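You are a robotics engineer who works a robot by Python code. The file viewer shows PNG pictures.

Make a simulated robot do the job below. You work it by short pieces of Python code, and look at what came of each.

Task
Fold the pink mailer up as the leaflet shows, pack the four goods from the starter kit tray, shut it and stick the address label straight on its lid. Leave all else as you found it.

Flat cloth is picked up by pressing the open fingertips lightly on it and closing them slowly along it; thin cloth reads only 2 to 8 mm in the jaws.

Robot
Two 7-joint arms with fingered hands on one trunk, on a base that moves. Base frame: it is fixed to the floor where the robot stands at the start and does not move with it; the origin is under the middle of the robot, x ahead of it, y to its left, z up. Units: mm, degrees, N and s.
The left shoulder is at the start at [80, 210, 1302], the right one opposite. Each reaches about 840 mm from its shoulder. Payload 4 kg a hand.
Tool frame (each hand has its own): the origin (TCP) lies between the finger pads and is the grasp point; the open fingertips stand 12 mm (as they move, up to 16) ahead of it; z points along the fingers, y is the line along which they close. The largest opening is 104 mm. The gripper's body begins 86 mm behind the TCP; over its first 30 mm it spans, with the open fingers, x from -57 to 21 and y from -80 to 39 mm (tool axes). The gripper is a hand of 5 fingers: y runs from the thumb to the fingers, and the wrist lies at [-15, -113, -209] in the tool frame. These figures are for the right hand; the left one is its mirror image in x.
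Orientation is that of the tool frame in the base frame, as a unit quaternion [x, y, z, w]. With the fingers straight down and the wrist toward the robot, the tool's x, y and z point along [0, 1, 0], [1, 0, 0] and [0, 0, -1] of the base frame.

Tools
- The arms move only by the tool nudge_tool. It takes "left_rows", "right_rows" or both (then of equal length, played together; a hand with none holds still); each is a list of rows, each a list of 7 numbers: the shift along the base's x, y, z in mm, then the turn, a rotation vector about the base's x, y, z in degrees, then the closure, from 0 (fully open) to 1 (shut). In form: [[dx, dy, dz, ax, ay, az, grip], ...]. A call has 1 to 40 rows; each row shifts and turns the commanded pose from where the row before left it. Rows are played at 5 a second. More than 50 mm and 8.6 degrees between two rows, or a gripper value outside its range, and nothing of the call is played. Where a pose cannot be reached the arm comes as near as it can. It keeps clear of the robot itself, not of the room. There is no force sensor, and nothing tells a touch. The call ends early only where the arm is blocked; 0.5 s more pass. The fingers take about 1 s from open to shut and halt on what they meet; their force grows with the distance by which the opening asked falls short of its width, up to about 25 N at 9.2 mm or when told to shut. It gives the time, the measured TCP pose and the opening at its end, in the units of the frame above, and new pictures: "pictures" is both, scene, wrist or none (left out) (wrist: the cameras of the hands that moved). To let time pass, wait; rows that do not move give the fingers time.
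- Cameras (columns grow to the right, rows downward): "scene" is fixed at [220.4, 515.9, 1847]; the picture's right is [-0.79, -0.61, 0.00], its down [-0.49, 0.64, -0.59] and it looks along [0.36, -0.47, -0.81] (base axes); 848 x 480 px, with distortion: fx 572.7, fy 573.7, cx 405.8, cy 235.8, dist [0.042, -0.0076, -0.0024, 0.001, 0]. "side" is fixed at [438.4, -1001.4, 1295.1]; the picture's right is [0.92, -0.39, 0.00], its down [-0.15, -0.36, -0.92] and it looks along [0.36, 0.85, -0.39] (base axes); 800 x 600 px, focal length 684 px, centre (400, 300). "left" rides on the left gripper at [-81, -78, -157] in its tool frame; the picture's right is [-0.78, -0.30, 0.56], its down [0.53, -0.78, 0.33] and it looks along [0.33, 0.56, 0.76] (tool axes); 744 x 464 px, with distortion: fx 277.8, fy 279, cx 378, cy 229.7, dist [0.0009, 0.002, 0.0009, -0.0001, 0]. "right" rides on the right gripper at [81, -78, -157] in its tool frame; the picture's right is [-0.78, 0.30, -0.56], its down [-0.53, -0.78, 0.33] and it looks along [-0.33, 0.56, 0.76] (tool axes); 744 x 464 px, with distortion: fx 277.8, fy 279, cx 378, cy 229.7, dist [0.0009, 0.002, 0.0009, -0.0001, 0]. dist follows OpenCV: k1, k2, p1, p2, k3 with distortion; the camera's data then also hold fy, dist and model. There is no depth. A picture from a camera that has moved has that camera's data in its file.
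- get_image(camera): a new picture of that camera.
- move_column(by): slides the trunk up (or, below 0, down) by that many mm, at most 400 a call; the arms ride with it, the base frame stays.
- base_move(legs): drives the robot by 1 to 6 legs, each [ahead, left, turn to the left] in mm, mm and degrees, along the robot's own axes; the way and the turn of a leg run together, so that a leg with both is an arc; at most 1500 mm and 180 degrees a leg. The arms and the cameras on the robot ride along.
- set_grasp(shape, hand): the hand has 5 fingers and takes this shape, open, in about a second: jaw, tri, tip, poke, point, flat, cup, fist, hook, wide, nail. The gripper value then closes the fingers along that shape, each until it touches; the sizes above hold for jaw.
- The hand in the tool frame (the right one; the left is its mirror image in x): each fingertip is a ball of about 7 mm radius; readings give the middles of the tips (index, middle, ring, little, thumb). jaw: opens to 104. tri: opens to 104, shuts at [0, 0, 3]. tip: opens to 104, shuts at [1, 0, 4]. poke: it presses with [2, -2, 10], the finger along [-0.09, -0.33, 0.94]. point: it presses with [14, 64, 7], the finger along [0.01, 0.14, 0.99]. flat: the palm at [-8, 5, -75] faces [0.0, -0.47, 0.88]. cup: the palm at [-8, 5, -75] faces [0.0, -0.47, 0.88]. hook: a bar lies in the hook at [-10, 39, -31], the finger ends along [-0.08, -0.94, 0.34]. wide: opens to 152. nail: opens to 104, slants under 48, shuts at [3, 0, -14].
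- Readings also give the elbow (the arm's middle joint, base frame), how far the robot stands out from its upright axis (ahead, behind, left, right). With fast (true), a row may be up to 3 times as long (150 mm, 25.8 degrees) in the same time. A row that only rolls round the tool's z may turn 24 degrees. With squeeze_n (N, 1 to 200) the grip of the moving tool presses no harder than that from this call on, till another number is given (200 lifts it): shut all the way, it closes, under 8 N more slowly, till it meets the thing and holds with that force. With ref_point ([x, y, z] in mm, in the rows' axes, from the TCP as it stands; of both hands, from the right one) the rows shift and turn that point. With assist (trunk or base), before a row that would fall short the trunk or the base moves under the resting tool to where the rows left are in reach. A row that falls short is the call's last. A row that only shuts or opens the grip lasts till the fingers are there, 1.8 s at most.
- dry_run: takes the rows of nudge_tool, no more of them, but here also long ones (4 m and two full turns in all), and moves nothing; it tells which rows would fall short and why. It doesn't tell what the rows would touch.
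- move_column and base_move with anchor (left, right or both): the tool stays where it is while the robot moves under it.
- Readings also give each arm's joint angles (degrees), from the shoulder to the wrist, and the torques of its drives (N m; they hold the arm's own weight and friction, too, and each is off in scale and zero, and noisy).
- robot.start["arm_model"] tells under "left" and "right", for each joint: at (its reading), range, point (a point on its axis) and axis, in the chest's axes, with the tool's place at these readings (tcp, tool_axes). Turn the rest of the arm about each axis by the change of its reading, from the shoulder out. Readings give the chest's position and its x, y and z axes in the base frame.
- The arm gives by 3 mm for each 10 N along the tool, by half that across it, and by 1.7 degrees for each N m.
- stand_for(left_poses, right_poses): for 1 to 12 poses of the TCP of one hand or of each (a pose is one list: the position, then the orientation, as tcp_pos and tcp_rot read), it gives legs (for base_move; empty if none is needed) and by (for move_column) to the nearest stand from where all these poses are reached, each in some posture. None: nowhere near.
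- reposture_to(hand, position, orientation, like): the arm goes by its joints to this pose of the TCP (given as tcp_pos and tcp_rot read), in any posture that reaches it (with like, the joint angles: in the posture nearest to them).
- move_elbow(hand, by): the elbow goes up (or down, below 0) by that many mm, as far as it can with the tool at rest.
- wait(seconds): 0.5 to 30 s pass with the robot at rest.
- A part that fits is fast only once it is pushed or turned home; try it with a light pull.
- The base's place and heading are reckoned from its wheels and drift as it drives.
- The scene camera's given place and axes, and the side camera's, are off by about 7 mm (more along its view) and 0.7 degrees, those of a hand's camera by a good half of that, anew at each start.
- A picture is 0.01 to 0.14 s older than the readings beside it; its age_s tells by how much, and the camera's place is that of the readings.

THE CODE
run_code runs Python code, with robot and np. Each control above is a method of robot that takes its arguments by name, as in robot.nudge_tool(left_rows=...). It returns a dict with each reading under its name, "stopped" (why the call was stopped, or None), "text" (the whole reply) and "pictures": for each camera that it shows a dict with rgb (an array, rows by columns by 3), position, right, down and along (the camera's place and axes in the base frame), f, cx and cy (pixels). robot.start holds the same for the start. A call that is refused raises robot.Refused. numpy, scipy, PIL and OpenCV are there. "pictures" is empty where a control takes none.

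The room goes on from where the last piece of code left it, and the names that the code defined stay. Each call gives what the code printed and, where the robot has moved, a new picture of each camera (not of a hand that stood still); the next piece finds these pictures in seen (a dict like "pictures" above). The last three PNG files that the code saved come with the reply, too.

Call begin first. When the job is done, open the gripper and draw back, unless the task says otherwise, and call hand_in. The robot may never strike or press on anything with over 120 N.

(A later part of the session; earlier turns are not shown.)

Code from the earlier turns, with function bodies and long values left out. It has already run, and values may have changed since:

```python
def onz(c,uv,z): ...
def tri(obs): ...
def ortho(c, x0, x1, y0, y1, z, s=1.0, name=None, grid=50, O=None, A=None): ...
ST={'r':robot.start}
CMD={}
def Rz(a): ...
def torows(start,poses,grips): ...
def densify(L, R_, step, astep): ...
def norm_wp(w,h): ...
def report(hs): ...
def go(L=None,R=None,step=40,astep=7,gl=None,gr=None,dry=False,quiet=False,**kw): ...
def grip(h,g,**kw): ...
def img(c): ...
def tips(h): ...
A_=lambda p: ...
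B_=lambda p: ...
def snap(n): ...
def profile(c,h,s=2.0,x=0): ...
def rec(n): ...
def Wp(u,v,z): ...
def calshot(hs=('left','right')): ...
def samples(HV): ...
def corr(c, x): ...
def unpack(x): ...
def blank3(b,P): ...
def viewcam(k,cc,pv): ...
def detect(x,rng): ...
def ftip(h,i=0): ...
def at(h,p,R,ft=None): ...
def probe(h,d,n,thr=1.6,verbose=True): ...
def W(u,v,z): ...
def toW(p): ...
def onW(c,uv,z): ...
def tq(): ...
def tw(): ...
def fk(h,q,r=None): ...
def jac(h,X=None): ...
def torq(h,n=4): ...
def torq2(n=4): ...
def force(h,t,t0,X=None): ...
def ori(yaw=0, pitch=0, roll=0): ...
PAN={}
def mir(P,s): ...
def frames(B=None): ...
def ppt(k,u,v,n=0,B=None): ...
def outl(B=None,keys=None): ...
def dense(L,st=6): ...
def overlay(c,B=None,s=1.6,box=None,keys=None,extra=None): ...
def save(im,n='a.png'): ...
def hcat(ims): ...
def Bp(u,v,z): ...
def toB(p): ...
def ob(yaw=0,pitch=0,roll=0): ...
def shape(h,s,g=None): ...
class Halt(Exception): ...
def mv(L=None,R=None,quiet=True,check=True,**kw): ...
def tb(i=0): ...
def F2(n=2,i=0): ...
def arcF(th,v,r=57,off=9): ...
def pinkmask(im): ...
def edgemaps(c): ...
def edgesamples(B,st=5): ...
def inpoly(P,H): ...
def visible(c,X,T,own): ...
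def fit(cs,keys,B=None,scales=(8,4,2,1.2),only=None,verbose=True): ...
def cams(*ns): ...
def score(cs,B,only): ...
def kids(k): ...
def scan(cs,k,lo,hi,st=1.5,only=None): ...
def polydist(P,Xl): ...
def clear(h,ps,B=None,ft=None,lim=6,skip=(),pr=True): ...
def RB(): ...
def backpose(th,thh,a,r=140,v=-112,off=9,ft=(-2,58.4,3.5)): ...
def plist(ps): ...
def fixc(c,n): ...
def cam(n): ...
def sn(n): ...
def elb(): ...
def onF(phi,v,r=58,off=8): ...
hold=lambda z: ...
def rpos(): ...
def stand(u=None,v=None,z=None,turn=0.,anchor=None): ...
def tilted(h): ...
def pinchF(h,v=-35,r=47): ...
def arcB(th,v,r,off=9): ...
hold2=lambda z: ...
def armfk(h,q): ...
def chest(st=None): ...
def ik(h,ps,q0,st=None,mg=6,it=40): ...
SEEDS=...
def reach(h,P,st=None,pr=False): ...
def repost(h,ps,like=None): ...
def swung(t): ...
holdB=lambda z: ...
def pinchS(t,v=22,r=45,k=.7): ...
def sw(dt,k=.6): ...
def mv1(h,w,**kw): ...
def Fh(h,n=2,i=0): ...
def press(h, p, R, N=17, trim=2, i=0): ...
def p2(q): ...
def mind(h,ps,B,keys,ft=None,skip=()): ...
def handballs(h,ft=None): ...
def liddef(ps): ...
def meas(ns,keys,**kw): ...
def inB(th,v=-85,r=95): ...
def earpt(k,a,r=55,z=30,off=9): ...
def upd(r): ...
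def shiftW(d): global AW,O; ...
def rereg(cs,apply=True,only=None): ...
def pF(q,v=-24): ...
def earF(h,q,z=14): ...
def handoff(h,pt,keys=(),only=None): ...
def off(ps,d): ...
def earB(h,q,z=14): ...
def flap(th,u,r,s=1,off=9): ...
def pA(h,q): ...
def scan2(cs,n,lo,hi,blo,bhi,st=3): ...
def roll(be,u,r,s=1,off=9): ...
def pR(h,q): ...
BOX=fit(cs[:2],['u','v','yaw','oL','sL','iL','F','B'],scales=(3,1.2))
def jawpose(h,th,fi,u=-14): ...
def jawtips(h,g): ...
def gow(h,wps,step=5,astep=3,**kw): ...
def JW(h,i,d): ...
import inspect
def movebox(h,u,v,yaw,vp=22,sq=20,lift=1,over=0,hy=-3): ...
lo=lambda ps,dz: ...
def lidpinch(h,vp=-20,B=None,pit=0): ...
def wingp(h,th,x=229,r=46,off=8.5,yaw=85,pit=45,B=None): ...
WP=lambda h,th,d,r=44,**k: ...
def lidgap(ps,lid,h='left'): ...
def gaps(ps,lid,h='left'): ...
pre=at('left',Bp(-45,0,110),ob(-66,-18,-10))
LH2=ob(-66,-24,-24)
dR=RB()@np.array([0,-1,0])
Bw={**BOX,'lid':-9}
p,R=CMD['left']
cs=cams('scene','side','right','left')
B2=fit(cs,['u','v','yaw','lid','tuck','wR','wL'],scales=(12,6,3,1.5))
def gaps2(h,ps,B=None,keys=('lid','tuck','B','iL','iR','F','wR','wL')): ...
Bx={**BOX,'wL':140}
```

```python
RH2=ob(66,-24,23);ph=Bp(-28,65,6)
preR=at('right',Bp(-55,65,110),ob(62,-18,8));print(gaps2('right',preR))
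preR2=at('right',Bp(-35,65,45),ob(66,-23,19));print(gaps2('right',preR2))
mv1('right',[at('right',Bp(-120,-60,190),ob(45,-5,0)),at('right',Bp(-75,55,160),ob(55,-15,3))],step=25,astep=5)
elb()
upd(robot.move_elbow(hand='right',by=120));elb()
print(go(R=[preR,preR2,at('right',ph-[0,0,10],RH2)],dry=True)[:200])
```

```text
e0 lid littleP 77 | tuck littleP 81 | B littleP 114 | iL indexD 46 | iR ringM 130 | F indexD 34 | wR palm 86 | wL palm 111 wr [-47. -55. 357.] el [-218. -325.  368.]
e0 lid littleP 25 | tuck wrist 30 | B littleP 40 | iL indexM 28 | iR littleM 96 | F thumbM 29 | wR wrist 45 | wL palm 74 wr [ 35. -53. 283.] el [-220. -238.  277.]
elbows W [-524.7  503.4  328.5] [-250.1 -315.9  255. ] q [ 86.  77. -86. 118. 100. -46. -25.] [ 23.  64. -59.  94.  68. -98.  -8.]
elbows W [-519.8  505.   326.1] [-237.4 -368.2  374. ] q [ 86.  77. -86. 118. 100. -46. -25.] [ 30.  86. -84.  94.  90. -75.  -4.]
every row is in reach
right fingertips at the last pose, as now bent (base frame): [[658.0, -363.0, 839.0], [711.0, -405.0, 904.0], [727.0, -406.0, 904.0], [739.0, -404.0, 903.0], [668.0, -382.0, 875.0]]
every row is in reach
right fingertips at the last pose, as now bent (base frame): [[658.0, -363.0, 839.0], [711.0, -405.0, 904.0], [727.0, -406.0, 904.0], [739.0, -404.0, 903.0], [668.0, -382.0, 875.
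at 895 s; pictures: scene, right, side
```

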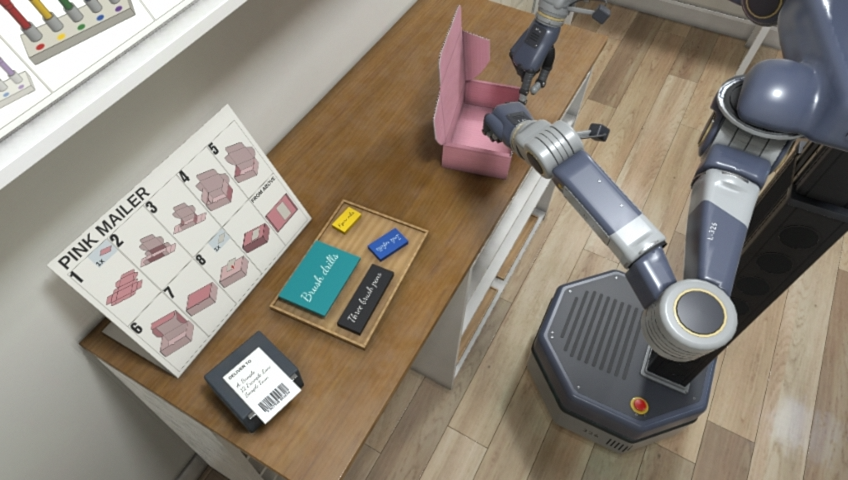

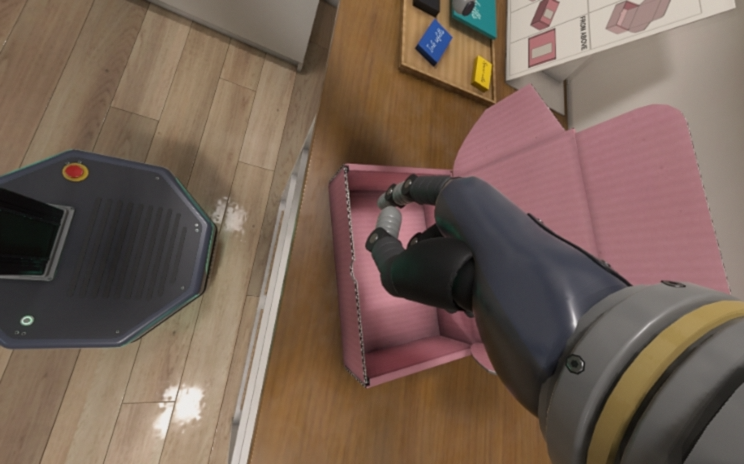

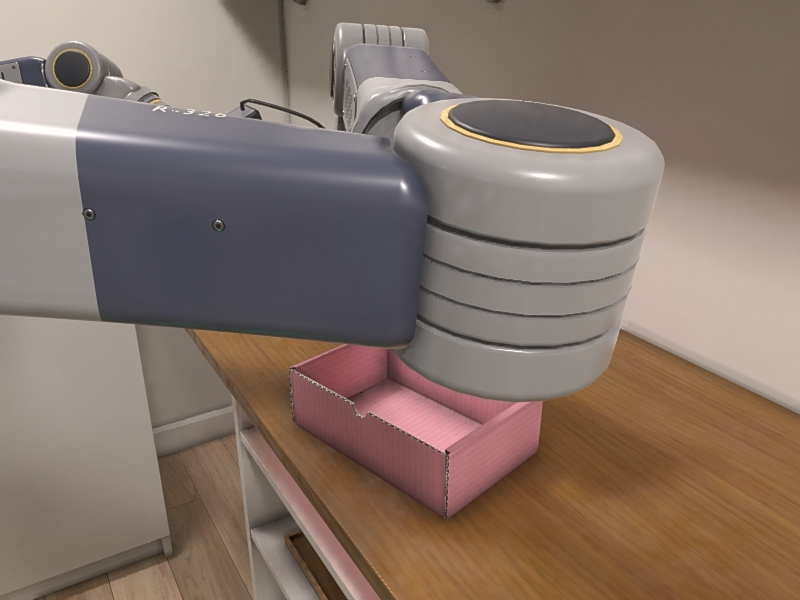

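```python
mv1('right',[preR,preR2],step=15,astep=4)
elb()
press('right',ph,RH2,N=17)
w0=WP('left',-22,np.zeros(3),x=212,r=90)
mv1('left',[(w0[0]+RB()@np.array([-10,30,20]),w0[1]),w0],step=25,astep=6)
elb()
cs=cams('scene','side','left')
B2=fit(cs,['u','v','yaw','lid','tuck','wR','wL'],scales=(4,2,1.2));BOX.update(B2)
B4=fit(cs[2:],['u','v','yaw','z','wL'],scales=(8,4,2,1.2));dL=ppt('lid',212,104,B=B4)-ppt('lid',212,104);print(dL@RB())
save(hcat([overlay(cs[0],B2,s=3,box=(380,0,620,220)),overlay(cs[2],B4,s=1.5,box=(150,0,744,464))]),'b.png')
```

```text
elbows W [-520.6  503.   328.8] [-207.6 -254.4  318.5] q [ 86.  76. -87. 118. 100. -45. -25.] [  8.  75. -86.  46. 100. -83. -40.]
press right [  0.2  -0.7 -15.9] [-26.1  65.7  11.3]
elbows W [-350.3  401.5  226.2] [-207.2 -223.   298.2] q [  43.   57.  -64.   32.  136.  -78. -104.] [  1.  71. -83.  30. 102. -85. -51.]
{'u': -37.6, 'v': 3.8, 'yaw': 14.2, 'lid': -7.8, 'tuck': 2.6, 'wR': 90.6, 'wL': -1.5} med 1.00 [589, 517, 457]
{'u': -38.4, 'v': 7.3, 'yaw': 13.9, 'z': -1.1, 'wL': 1.4} med 1.00 [457]
[ 0.7  3.1 -2.1]
at 909 s; pictures: scene, right, left, side, b.png
```

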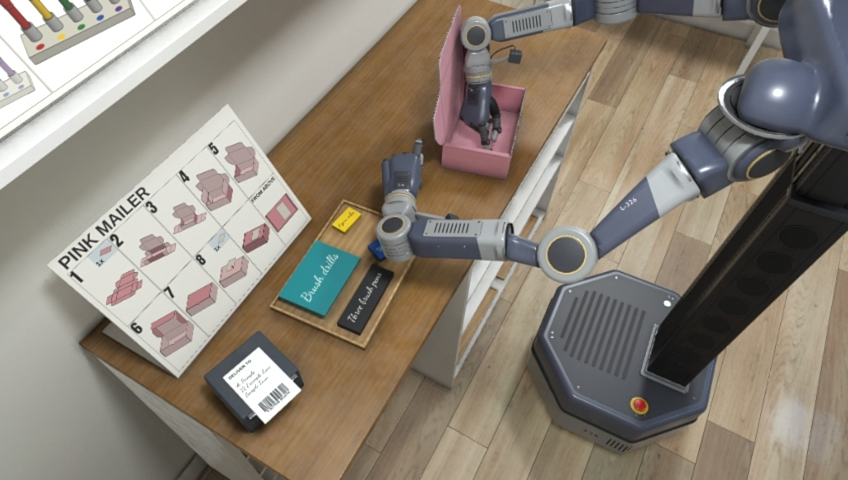

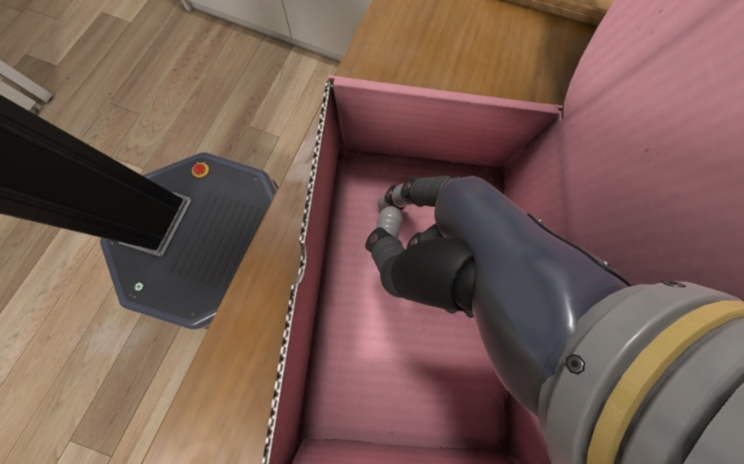

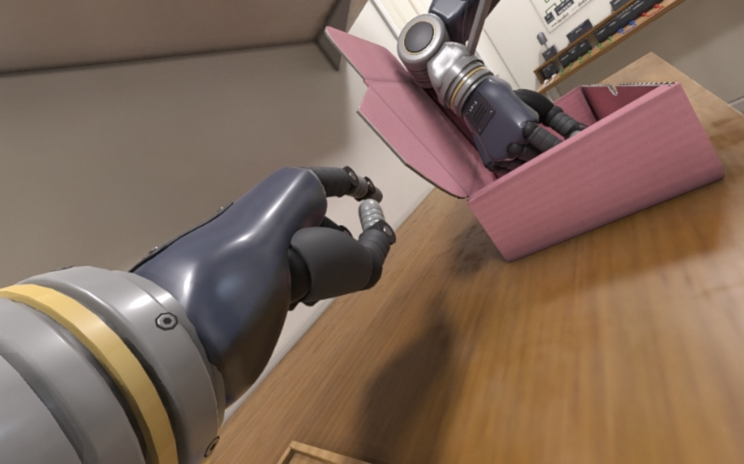

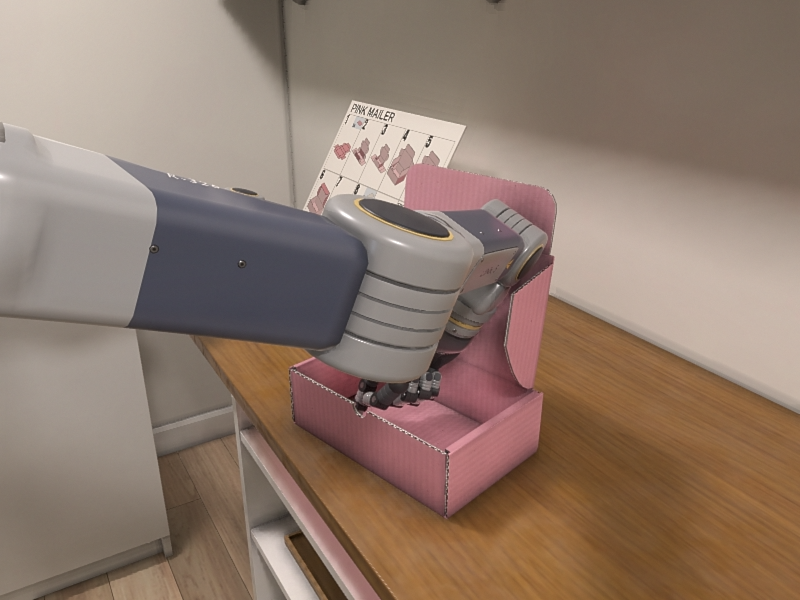

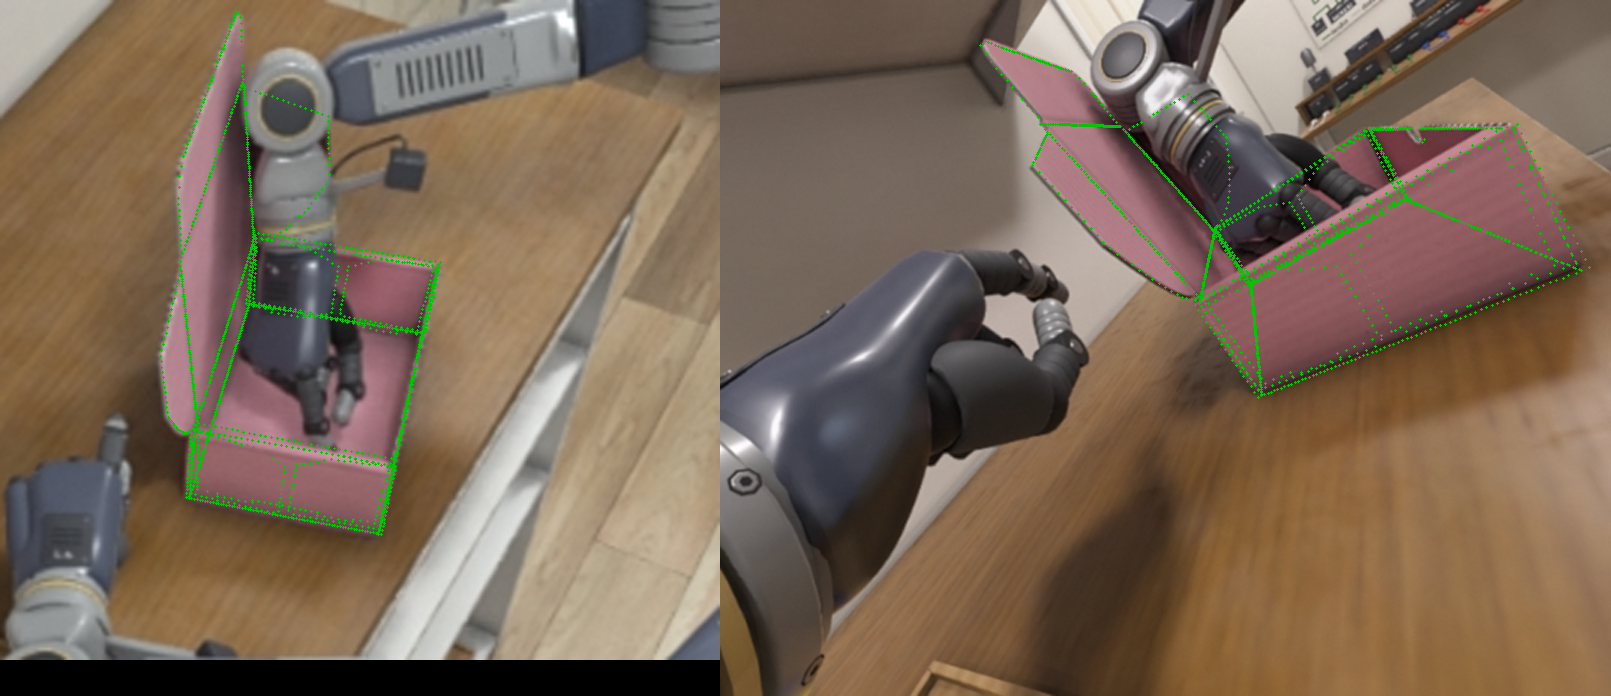

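```python
dL=RB()@np.array([0,2,0])
mv1('left',WP('left',-18,dL,x=212),step=10)
mv1('left',[WP('left',t,dL,x=212) for t in (0,15,30,45)],step=6,astep=3)
cs=cams('scene','side','left')
B2=fit(cs,['u','v','yaw','lid','tuck','wL'],B={**BOX,'wL':40},scales=(6,4,2,1.2))
im1=overlay(cs[0],B2,s=3,box=(380,0,620,220))
if abs(B2['yaw']-BOX['yaw'])<3 and B2['lid']<0 and B2['wL']>30:
    BOX.update(B2)
    mv1('left',[WP('left',t,dL,x=212) for t in (60,75,90,100,110)],step=6,astep=3)
    cs=cams('scene','side','left')
    B2=fit(cs,['u','v','yaw','lid','tuck','wL'],B={**BOX,'wL':105},scales=(6,4,2,1.2))
save(hcat([im1,overlay(cs[0],B2,s=3,box=(380,0,620,220))]),'b.png')
```

```text
{'u': -38.6, 'v': -1.5, 'yaw': 14.6, 'lid': -6.6, 'tuck': 0.6, 'wL': 29.1} med 0.99 [574, 519, 532]
at 913 s; pictures: scene, right, left, side, b.png
```

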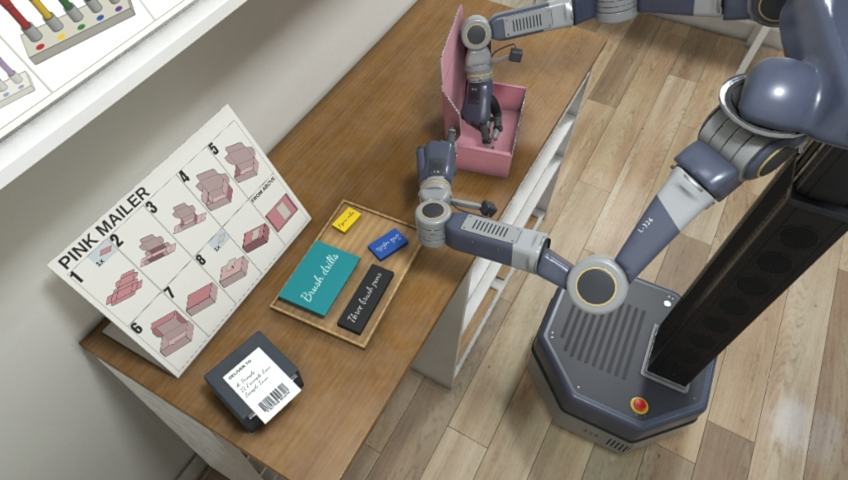

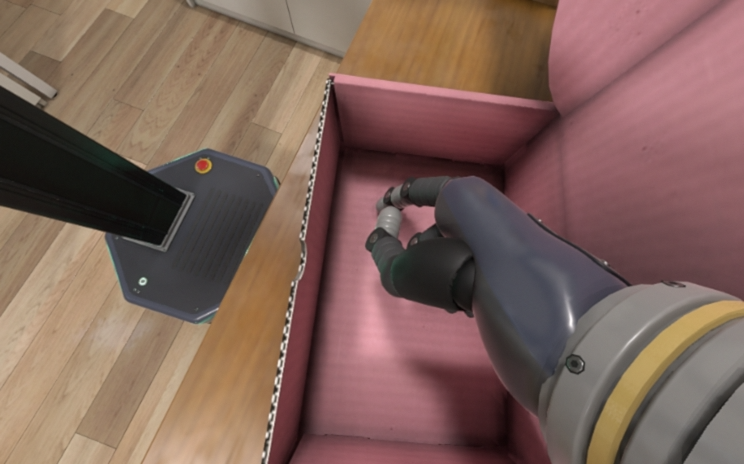

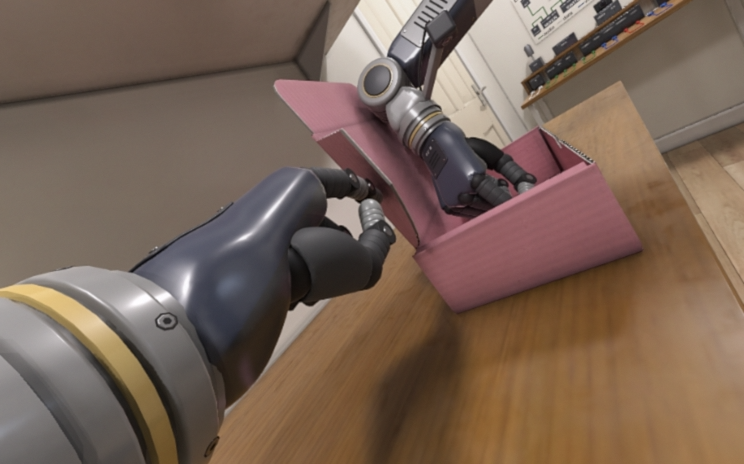

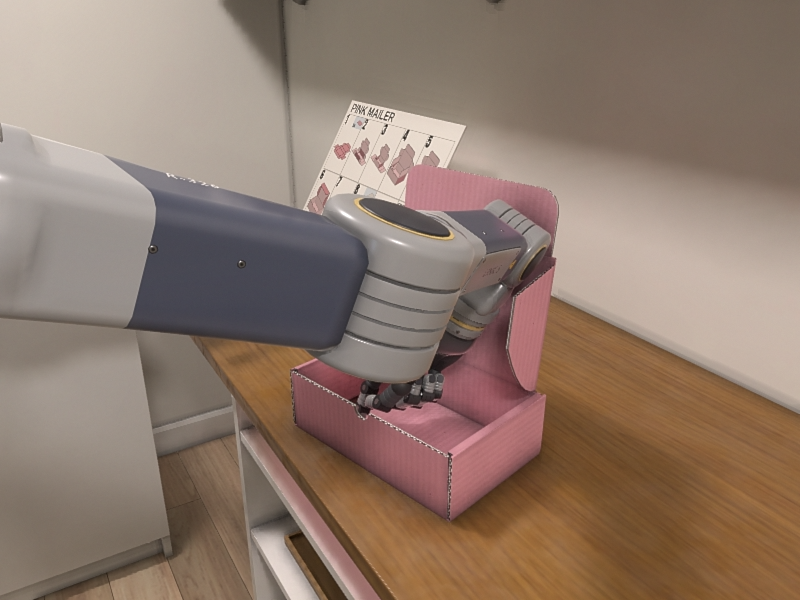

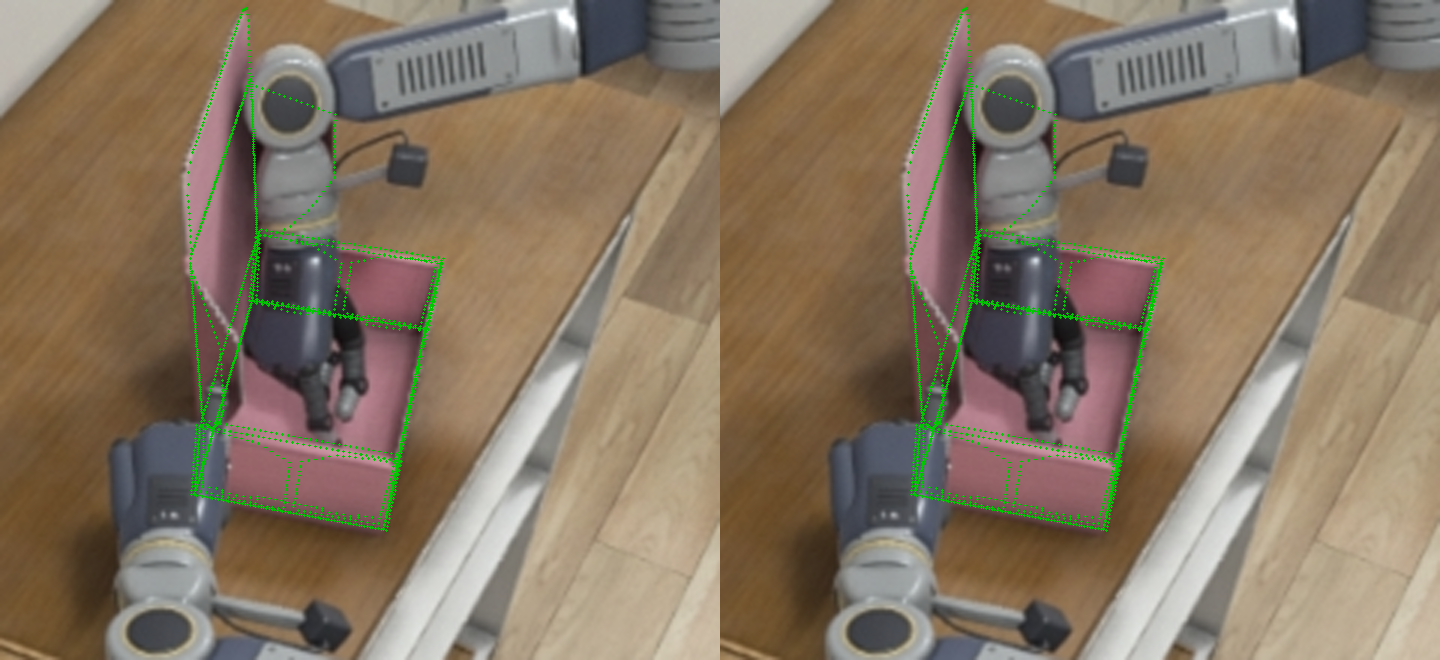

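```python
print(Fh('right'))
BOX.update(fit(cs,['u','v','yaw','lid','tuck','wL'],B={**B2,'wL':44},scales=(2,1.2)))
mv1('right',(CMD['right'][0]-[0,0,1.5],None),step=3)
mv1('left',[WP('left',t,dL,x=212) for t in (60,75,90,100,110)],step=6,astep=3)
print(Fh('right'))
cs=cams('scene','side','left')
B2=fit(cs,['u','v','yaw','lid','tuck','wL'],B={**BOX,'wL':108},scales=(3,2,1.2))
save(hcat([overlay(cs[0],B2,s=3,box=(380,0,620,220)),overlay(cs[2],B2,s=1.5,box=(150,0,744,464))]),'b.png')
```

```text
[  0.7   7.8 -17.8]
{'u': -38.5, 'v': -1.5, 'yaw': 14.5, 'lid': -6.7, 'tuck': 0.8, 'wL': 44.4} med 1.00 [560, 519, 534]
[  0.4   5.4 -18.1]
{'u': -38.8, 'v': -0.5, 'yaw': 14.6, 'lid': -8.4, 'tuck': 3.3, 'wL': 117.0} med 1.09 [499, 519, 491]
at 918 s; pictures: scene, right, left, side, b.png
```

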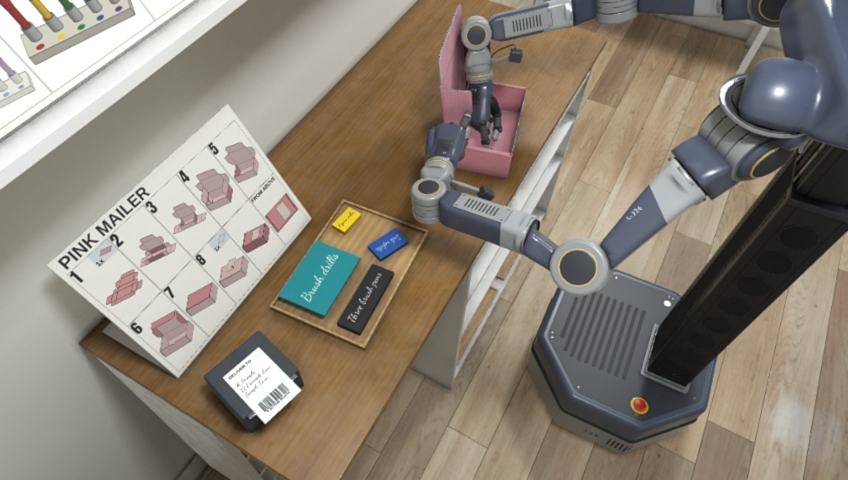

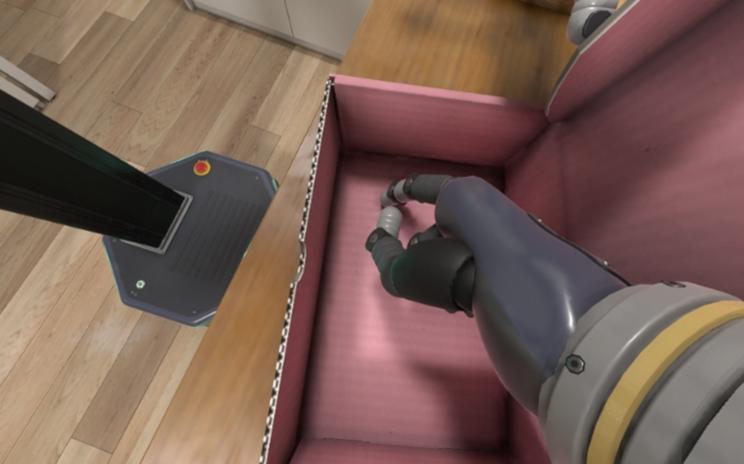

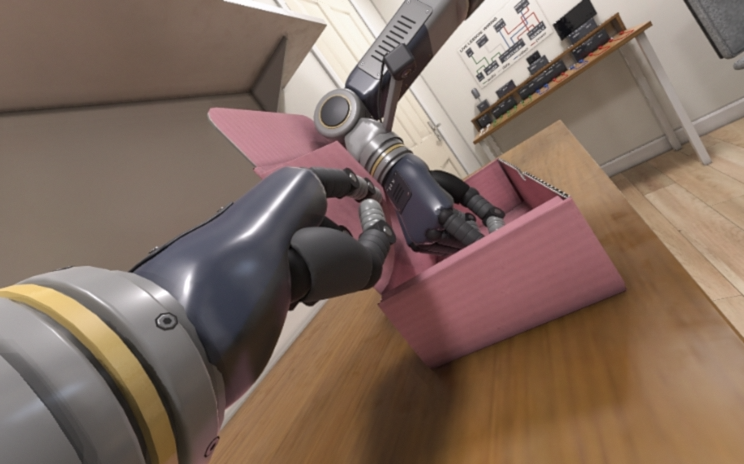

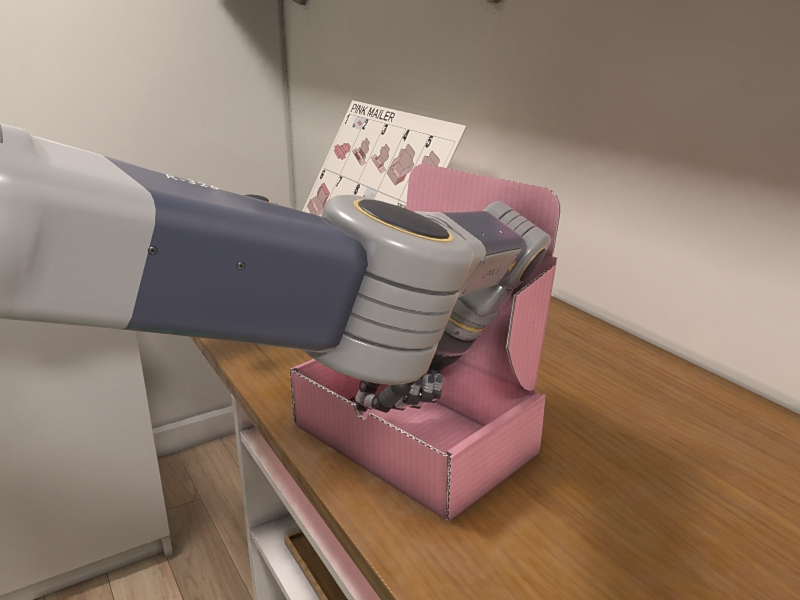

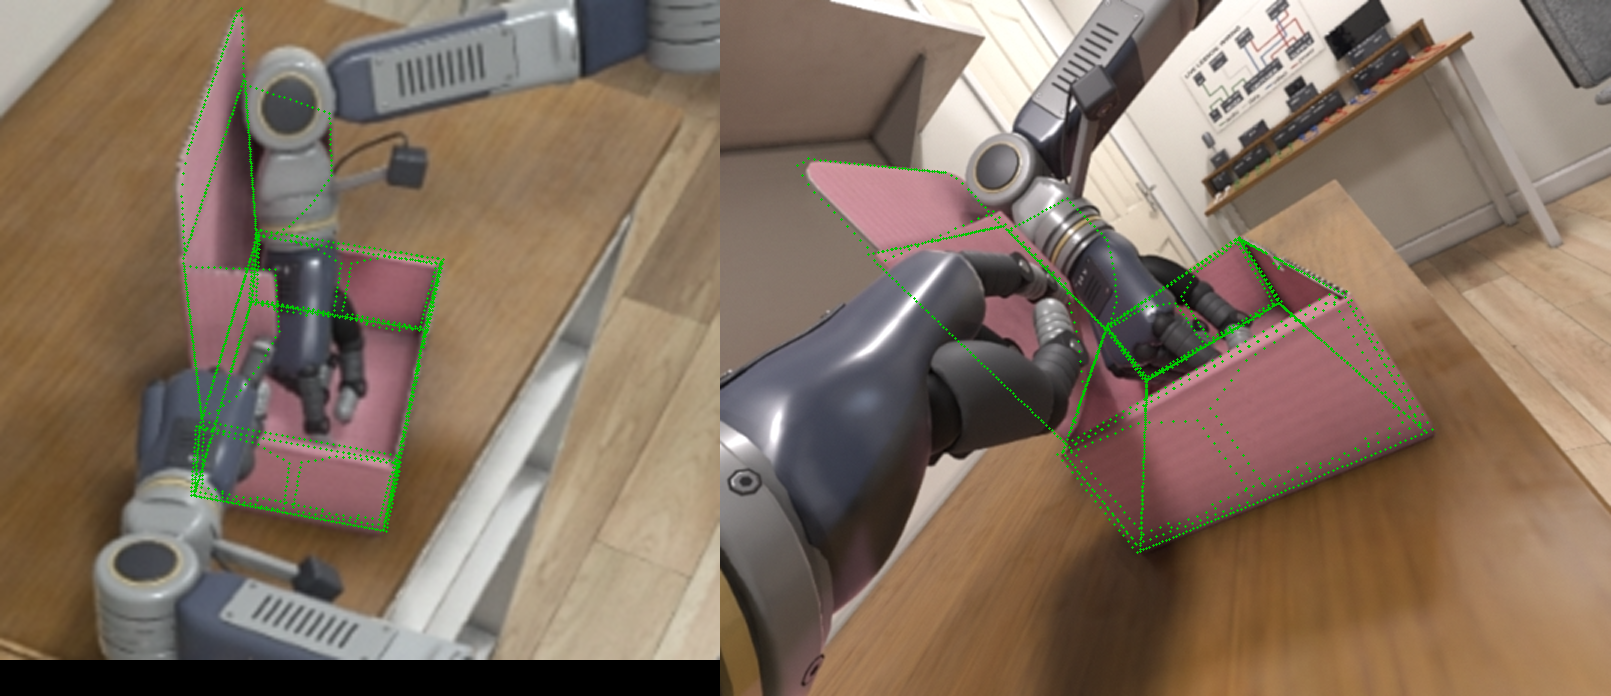

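```python
BOX.update(B2)
mv1('left',[WP('left',t,dL,x=212,r=rr) for t,rr in ((116,41),(122,39),(128,38))],step=4,astep=3)
cs=cams('scene','side','left')
B2=fit(cs,['u','v','yaw','lid','tuck','wL'],B={**BOX,'wL':131},scales=(3,2,1.2))
im1=overlay(cs[0],B2,s=3,box=(380,0,620,220))
mv1('left',[WP('left',t,dL,x=212,r=40) for t in (115,100,85,70)],step=6,astep=3)
mv1('left',(CMD['left'][0]+RB()@np.array([0,45,0]),None),step=12)
cs=cams('scene','side','left')
B2=fit(cs,['u','v','yaw','lid','tuck','wL'],B={**BOX,'wL':90},scales=(4,2,1.2))
save(hcat([im1,overlay(cs[0],B2,s=3,box=(380,0,620,220))]),'b.png')
```

```text
{'u': -38.4, 'v': -1.0, 'yaw': 14.3, 'lid': -12.6, 'tuck': 4.3, 'wL': 122.2} med 1.06 [508, 519, 493]
{'u': -38.3, 'v': -1.0, 'yaw': 14.3, 'lid': -10.3, 'tuck': 3.7, 'wL': 90.1} med 1.00 [555, 518, 448]
at 923 s; pictures: scene, right, left, side, b.png
```

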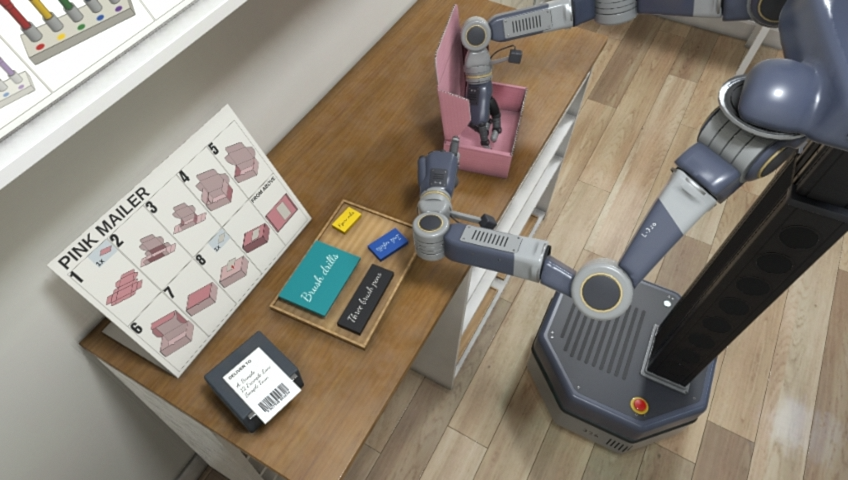

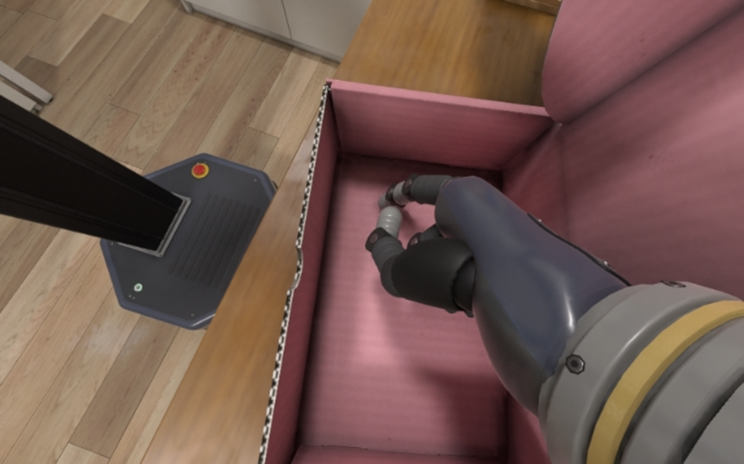

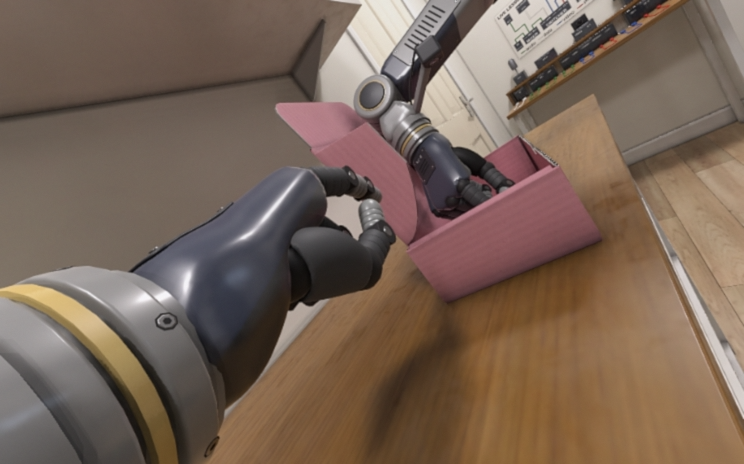

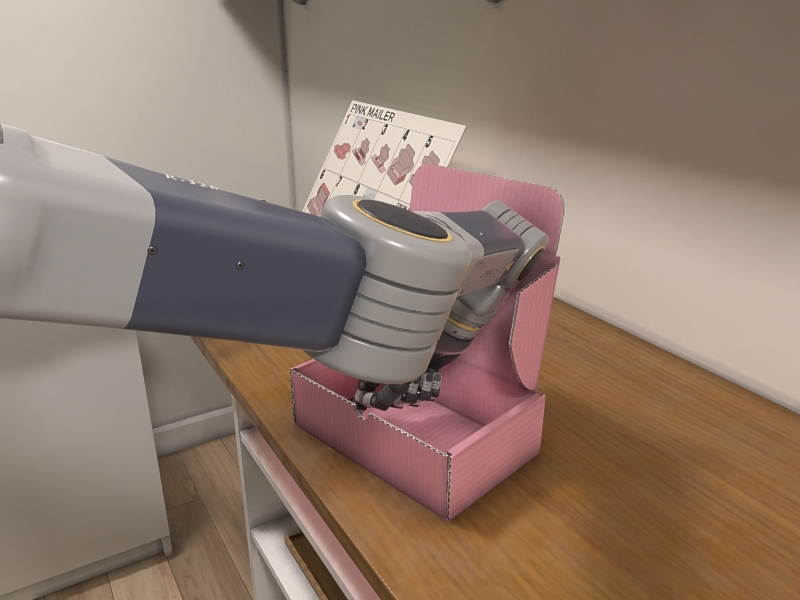

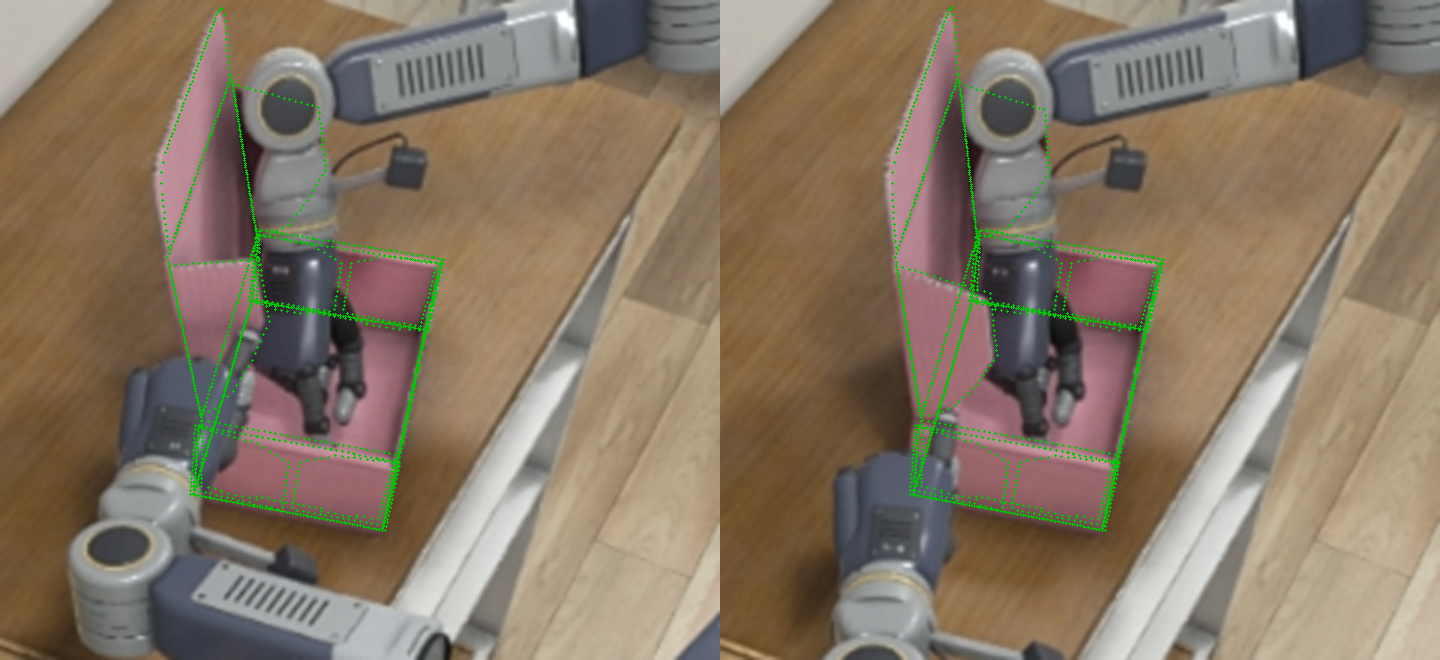

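```python
BOX.update(B2);Bw={**BOX,'lid':-11.5}
mv1('left',[WP('left',t,dL,x=212,r=41,B=Bw) for t in (75,90,105,116,124,129)],step=6,astep=3)
cs=cams('scene','side','left')
B2=fit(cs,['u','v','yaw','lid','tuck','wL'],B={**BOX,'wL':128,'lid':-13},scales=(3,2,1.2))
mv1('left',[WP('left',t,dL,x=212,r=41,B=Bw) for t in (115,100,85,75)],step=6,astep=3)
mv1('left',(CMD['left'][0]+RB()@np.array([-40,70,40]),None),step=20)
p,R=CMD['right']
mv1('right',[(p+[0,0,18],R),preR2,preR,at('right',Bp(-85,45,160),ob(55,-15,3))],step=15,astep=4)
mv1('right',at('right',Bp(-140,-30,200),ob(30,0,0)),step=25,astep=5)
cs=cams('scene','side','left','right')
B2=fit(cs,['u','v','yaw','lid','tuck','wL','wR'],B={**BOX,'wL':92},scales=(4,2,1.2));BOX.update(B2)
save(hcat([overlay(cs[0],B2,s=3,box=(380,0,620,220)),overlay(cs[3],B2,s=1.5,box=(150,0,744,464))]),'b.png')
```

```text
{'u': -38.3, 'v': -1.0, 'yaw': 14.2, 'lid': -9.7, 'tuck': 4.2, 'wL': 128.4} med 1.00 [525, 520, 491]
{'u': -38.8, 'v': -1.1, 'yaw': 14.1, 'lid': -10.5, 'tuck': 3.3, 'wL': 85.2, 'wR': 88.9} med 1.14 [596, 424, 653, 387]
at 936 s; pictures: scene, right, left, side, b.png
```

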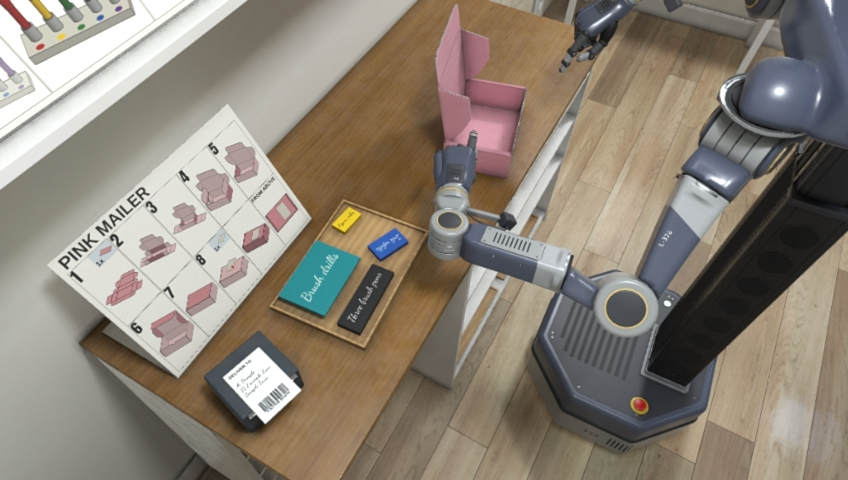

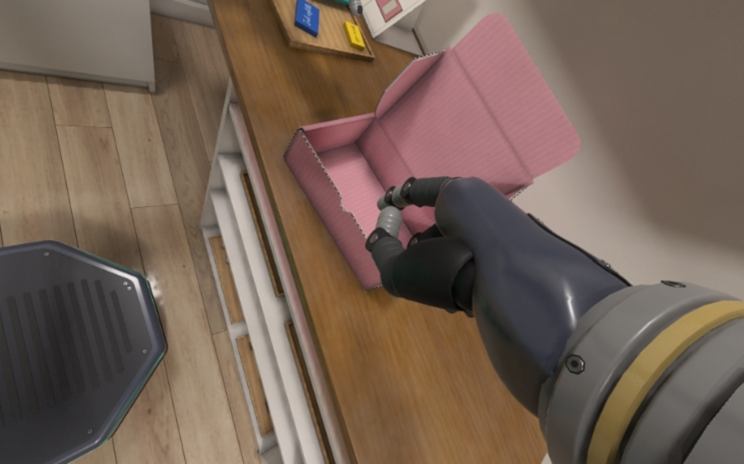

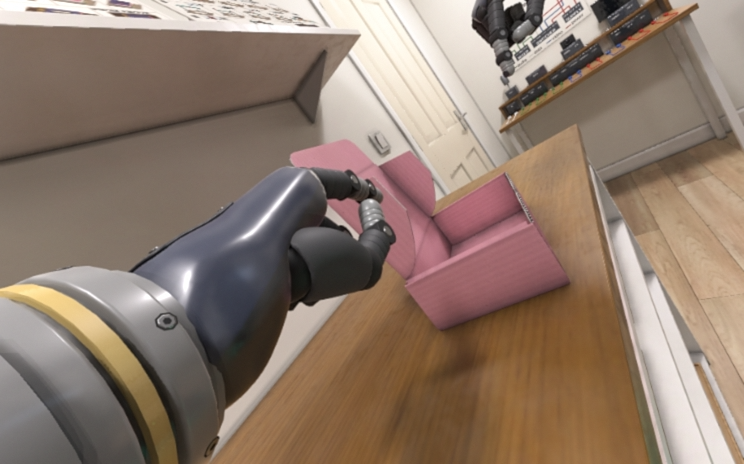

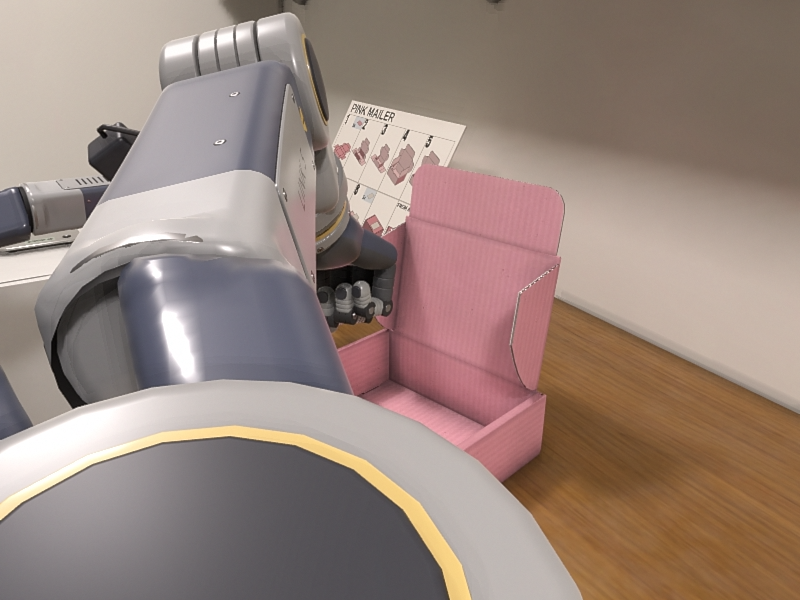

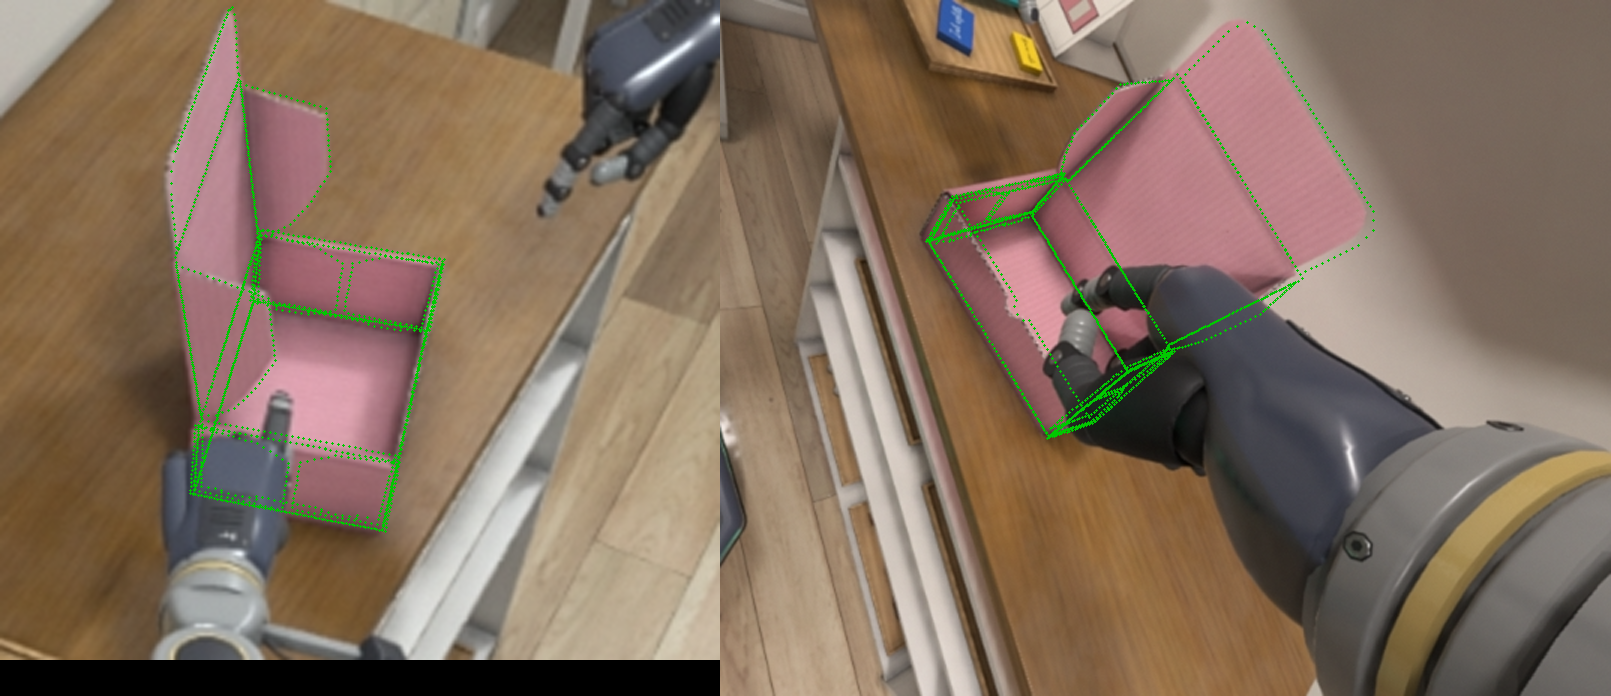

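```python
c=cs[3];zf=-840.5
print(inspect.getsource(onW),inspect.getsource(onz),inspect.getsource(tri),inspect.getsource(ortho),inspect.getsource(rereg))
print('cabinet corner',toW(onz(c,(152,88),0.)), toW(onz(c,(0,72),0.)))
print(ST['r']['text'][:1500] if 'text' in ST['r'] else ST['r'].keys())
```

```text
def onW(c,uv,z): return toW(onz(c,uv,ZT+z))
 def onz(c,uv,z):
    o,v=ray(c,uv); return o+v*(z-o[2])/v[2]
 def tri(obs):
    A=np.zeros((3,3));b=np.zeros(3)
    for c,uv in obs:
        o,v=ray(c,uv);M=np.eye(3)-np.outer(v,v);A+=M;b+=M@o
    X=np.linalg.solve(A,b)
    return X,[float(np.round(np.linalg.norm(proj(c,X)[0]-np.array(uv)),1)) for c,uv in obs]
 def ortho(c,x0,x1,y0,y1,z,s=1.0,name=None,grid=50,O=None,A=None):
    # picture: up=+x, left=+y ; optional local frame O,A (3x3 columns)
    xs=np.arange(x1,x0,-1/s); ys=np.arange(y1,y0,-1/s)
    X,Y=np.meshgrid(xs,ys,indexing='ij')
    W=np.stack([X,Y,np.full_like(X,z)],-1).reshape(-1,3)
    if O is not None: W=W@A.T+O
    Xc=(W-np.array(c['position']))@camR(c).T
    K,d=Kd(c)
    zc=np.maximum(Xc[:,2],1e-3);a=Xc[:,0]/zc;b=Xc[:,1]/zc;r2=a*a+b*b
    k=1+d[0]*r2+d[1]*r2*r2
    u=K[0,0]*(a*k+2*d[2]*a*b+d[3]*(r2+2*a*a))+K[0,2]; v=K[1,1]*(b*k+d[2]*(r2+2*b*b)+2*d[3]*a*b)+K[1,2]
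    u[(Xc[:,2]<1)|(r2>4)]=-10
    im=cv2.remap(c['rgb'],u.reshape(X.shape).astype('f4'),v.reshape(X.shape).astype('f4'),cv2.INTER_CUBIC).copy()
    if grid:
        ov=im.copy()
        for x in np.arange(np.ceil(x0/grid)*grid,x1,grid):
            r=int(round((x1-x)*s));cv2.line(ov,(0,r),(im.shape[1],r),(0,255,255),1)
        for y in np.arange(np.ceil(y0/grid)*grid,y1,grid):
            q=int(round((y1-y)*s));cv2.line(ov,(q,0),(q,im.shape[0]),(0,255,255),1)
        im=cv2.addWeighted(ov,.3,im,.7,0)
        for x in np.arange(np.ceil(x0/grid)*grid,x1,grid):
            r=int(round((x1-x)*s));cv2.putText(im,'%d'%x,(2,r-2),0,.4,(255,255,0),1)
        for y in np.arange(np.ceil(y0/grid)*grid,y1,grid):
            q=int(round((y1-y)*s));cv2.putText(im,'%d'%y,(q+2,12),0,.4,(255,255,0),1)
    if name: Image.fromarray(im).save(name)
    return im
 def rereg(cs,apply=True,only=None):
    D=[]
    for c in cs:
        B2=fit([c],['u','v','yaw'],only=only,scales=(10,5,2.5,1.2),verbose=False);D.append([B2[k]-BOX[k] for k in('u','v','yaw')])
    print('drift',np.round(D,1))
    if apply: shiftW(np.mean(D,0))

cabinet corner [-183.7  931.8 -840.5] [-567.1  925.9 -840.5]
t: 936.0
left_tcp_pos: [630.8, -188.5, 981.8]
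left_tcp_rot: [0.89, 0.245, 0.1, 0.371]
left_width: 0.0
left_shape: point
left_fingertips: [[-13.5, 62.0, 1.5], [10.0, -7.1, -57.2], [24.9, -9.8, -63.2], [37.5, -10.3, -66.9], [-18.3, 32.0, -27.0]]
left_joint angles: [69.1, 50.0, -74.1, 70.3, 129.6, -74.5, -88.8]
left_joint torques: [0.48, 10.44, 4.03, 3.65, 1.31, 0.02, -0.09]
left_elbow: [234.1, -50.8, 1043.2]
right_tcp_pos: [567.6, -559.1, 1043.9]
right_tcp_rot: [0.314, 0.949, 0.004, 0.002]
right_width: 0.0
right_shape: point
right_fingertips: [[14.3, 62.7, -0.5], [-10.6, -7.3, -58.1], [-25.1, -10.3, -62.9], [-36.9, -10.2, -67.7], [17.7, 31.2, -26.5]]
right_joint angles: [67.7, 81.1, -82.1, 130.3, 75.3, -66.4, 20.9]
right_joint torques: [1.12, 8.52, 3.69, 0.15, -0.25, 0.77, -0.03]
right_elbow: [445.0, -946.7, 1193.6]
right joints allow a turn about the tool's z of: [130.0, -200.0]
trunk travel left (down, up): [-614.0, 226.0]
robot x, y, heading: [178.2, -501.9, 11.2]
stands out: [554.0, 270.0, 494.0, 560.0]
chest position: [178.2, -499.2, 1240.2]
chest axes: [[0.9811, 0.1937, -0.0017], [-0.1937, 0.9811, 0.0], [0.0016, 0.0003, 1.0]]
at 936 s; pictures: none, as the robot has not moved
```

```python
mv(L=[(W(-120,270,230),CMD['left'][1]),(W(-230,200,250),ori(-35,10))],R=[(W(-230,-110,240),ori(20,5))],step=30,astep=6)
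shape('left','jaw');shape('right','jaw')
elb()
stand(v=400)
stand(u=-510,z=355)
elb()
cs=cams('scene','side','left','right')
print(toW(CMD['left'][0]),toW(CMD['right'][0]))
```

```text
Traceback (most recent call last):
  File "code25", line 7, in mv
    with contextlib.redirect_stdout(f): t=go(L,R,dry=True,**{k:v for k,v in kw.items() if k in('step','astep','gl','gr')})
                                          ~~^^^^^^^^^^^^^^^^^^^^^^^^^^^^^^^^^^^^^^^^^^^^^^^^^^^^^^^^^^^^^^^^^^^^^^^^^^^^^^
  File "code6", line 48, in go
    out=densify(L,R,step,astep)
  File "code6", line 29, in densify
    m=max(nsteps(cur[k],W[k][i],step,astep) for k in W)
  File "code6", line 29, in <genexpr>
    m=max(nsteps(cur[k],W[k][i],step,astep) for k in W)
                        ~~~~^^^
IndexError: list index out of range
at 936 s; pictures: none, as the robot has not moved
```

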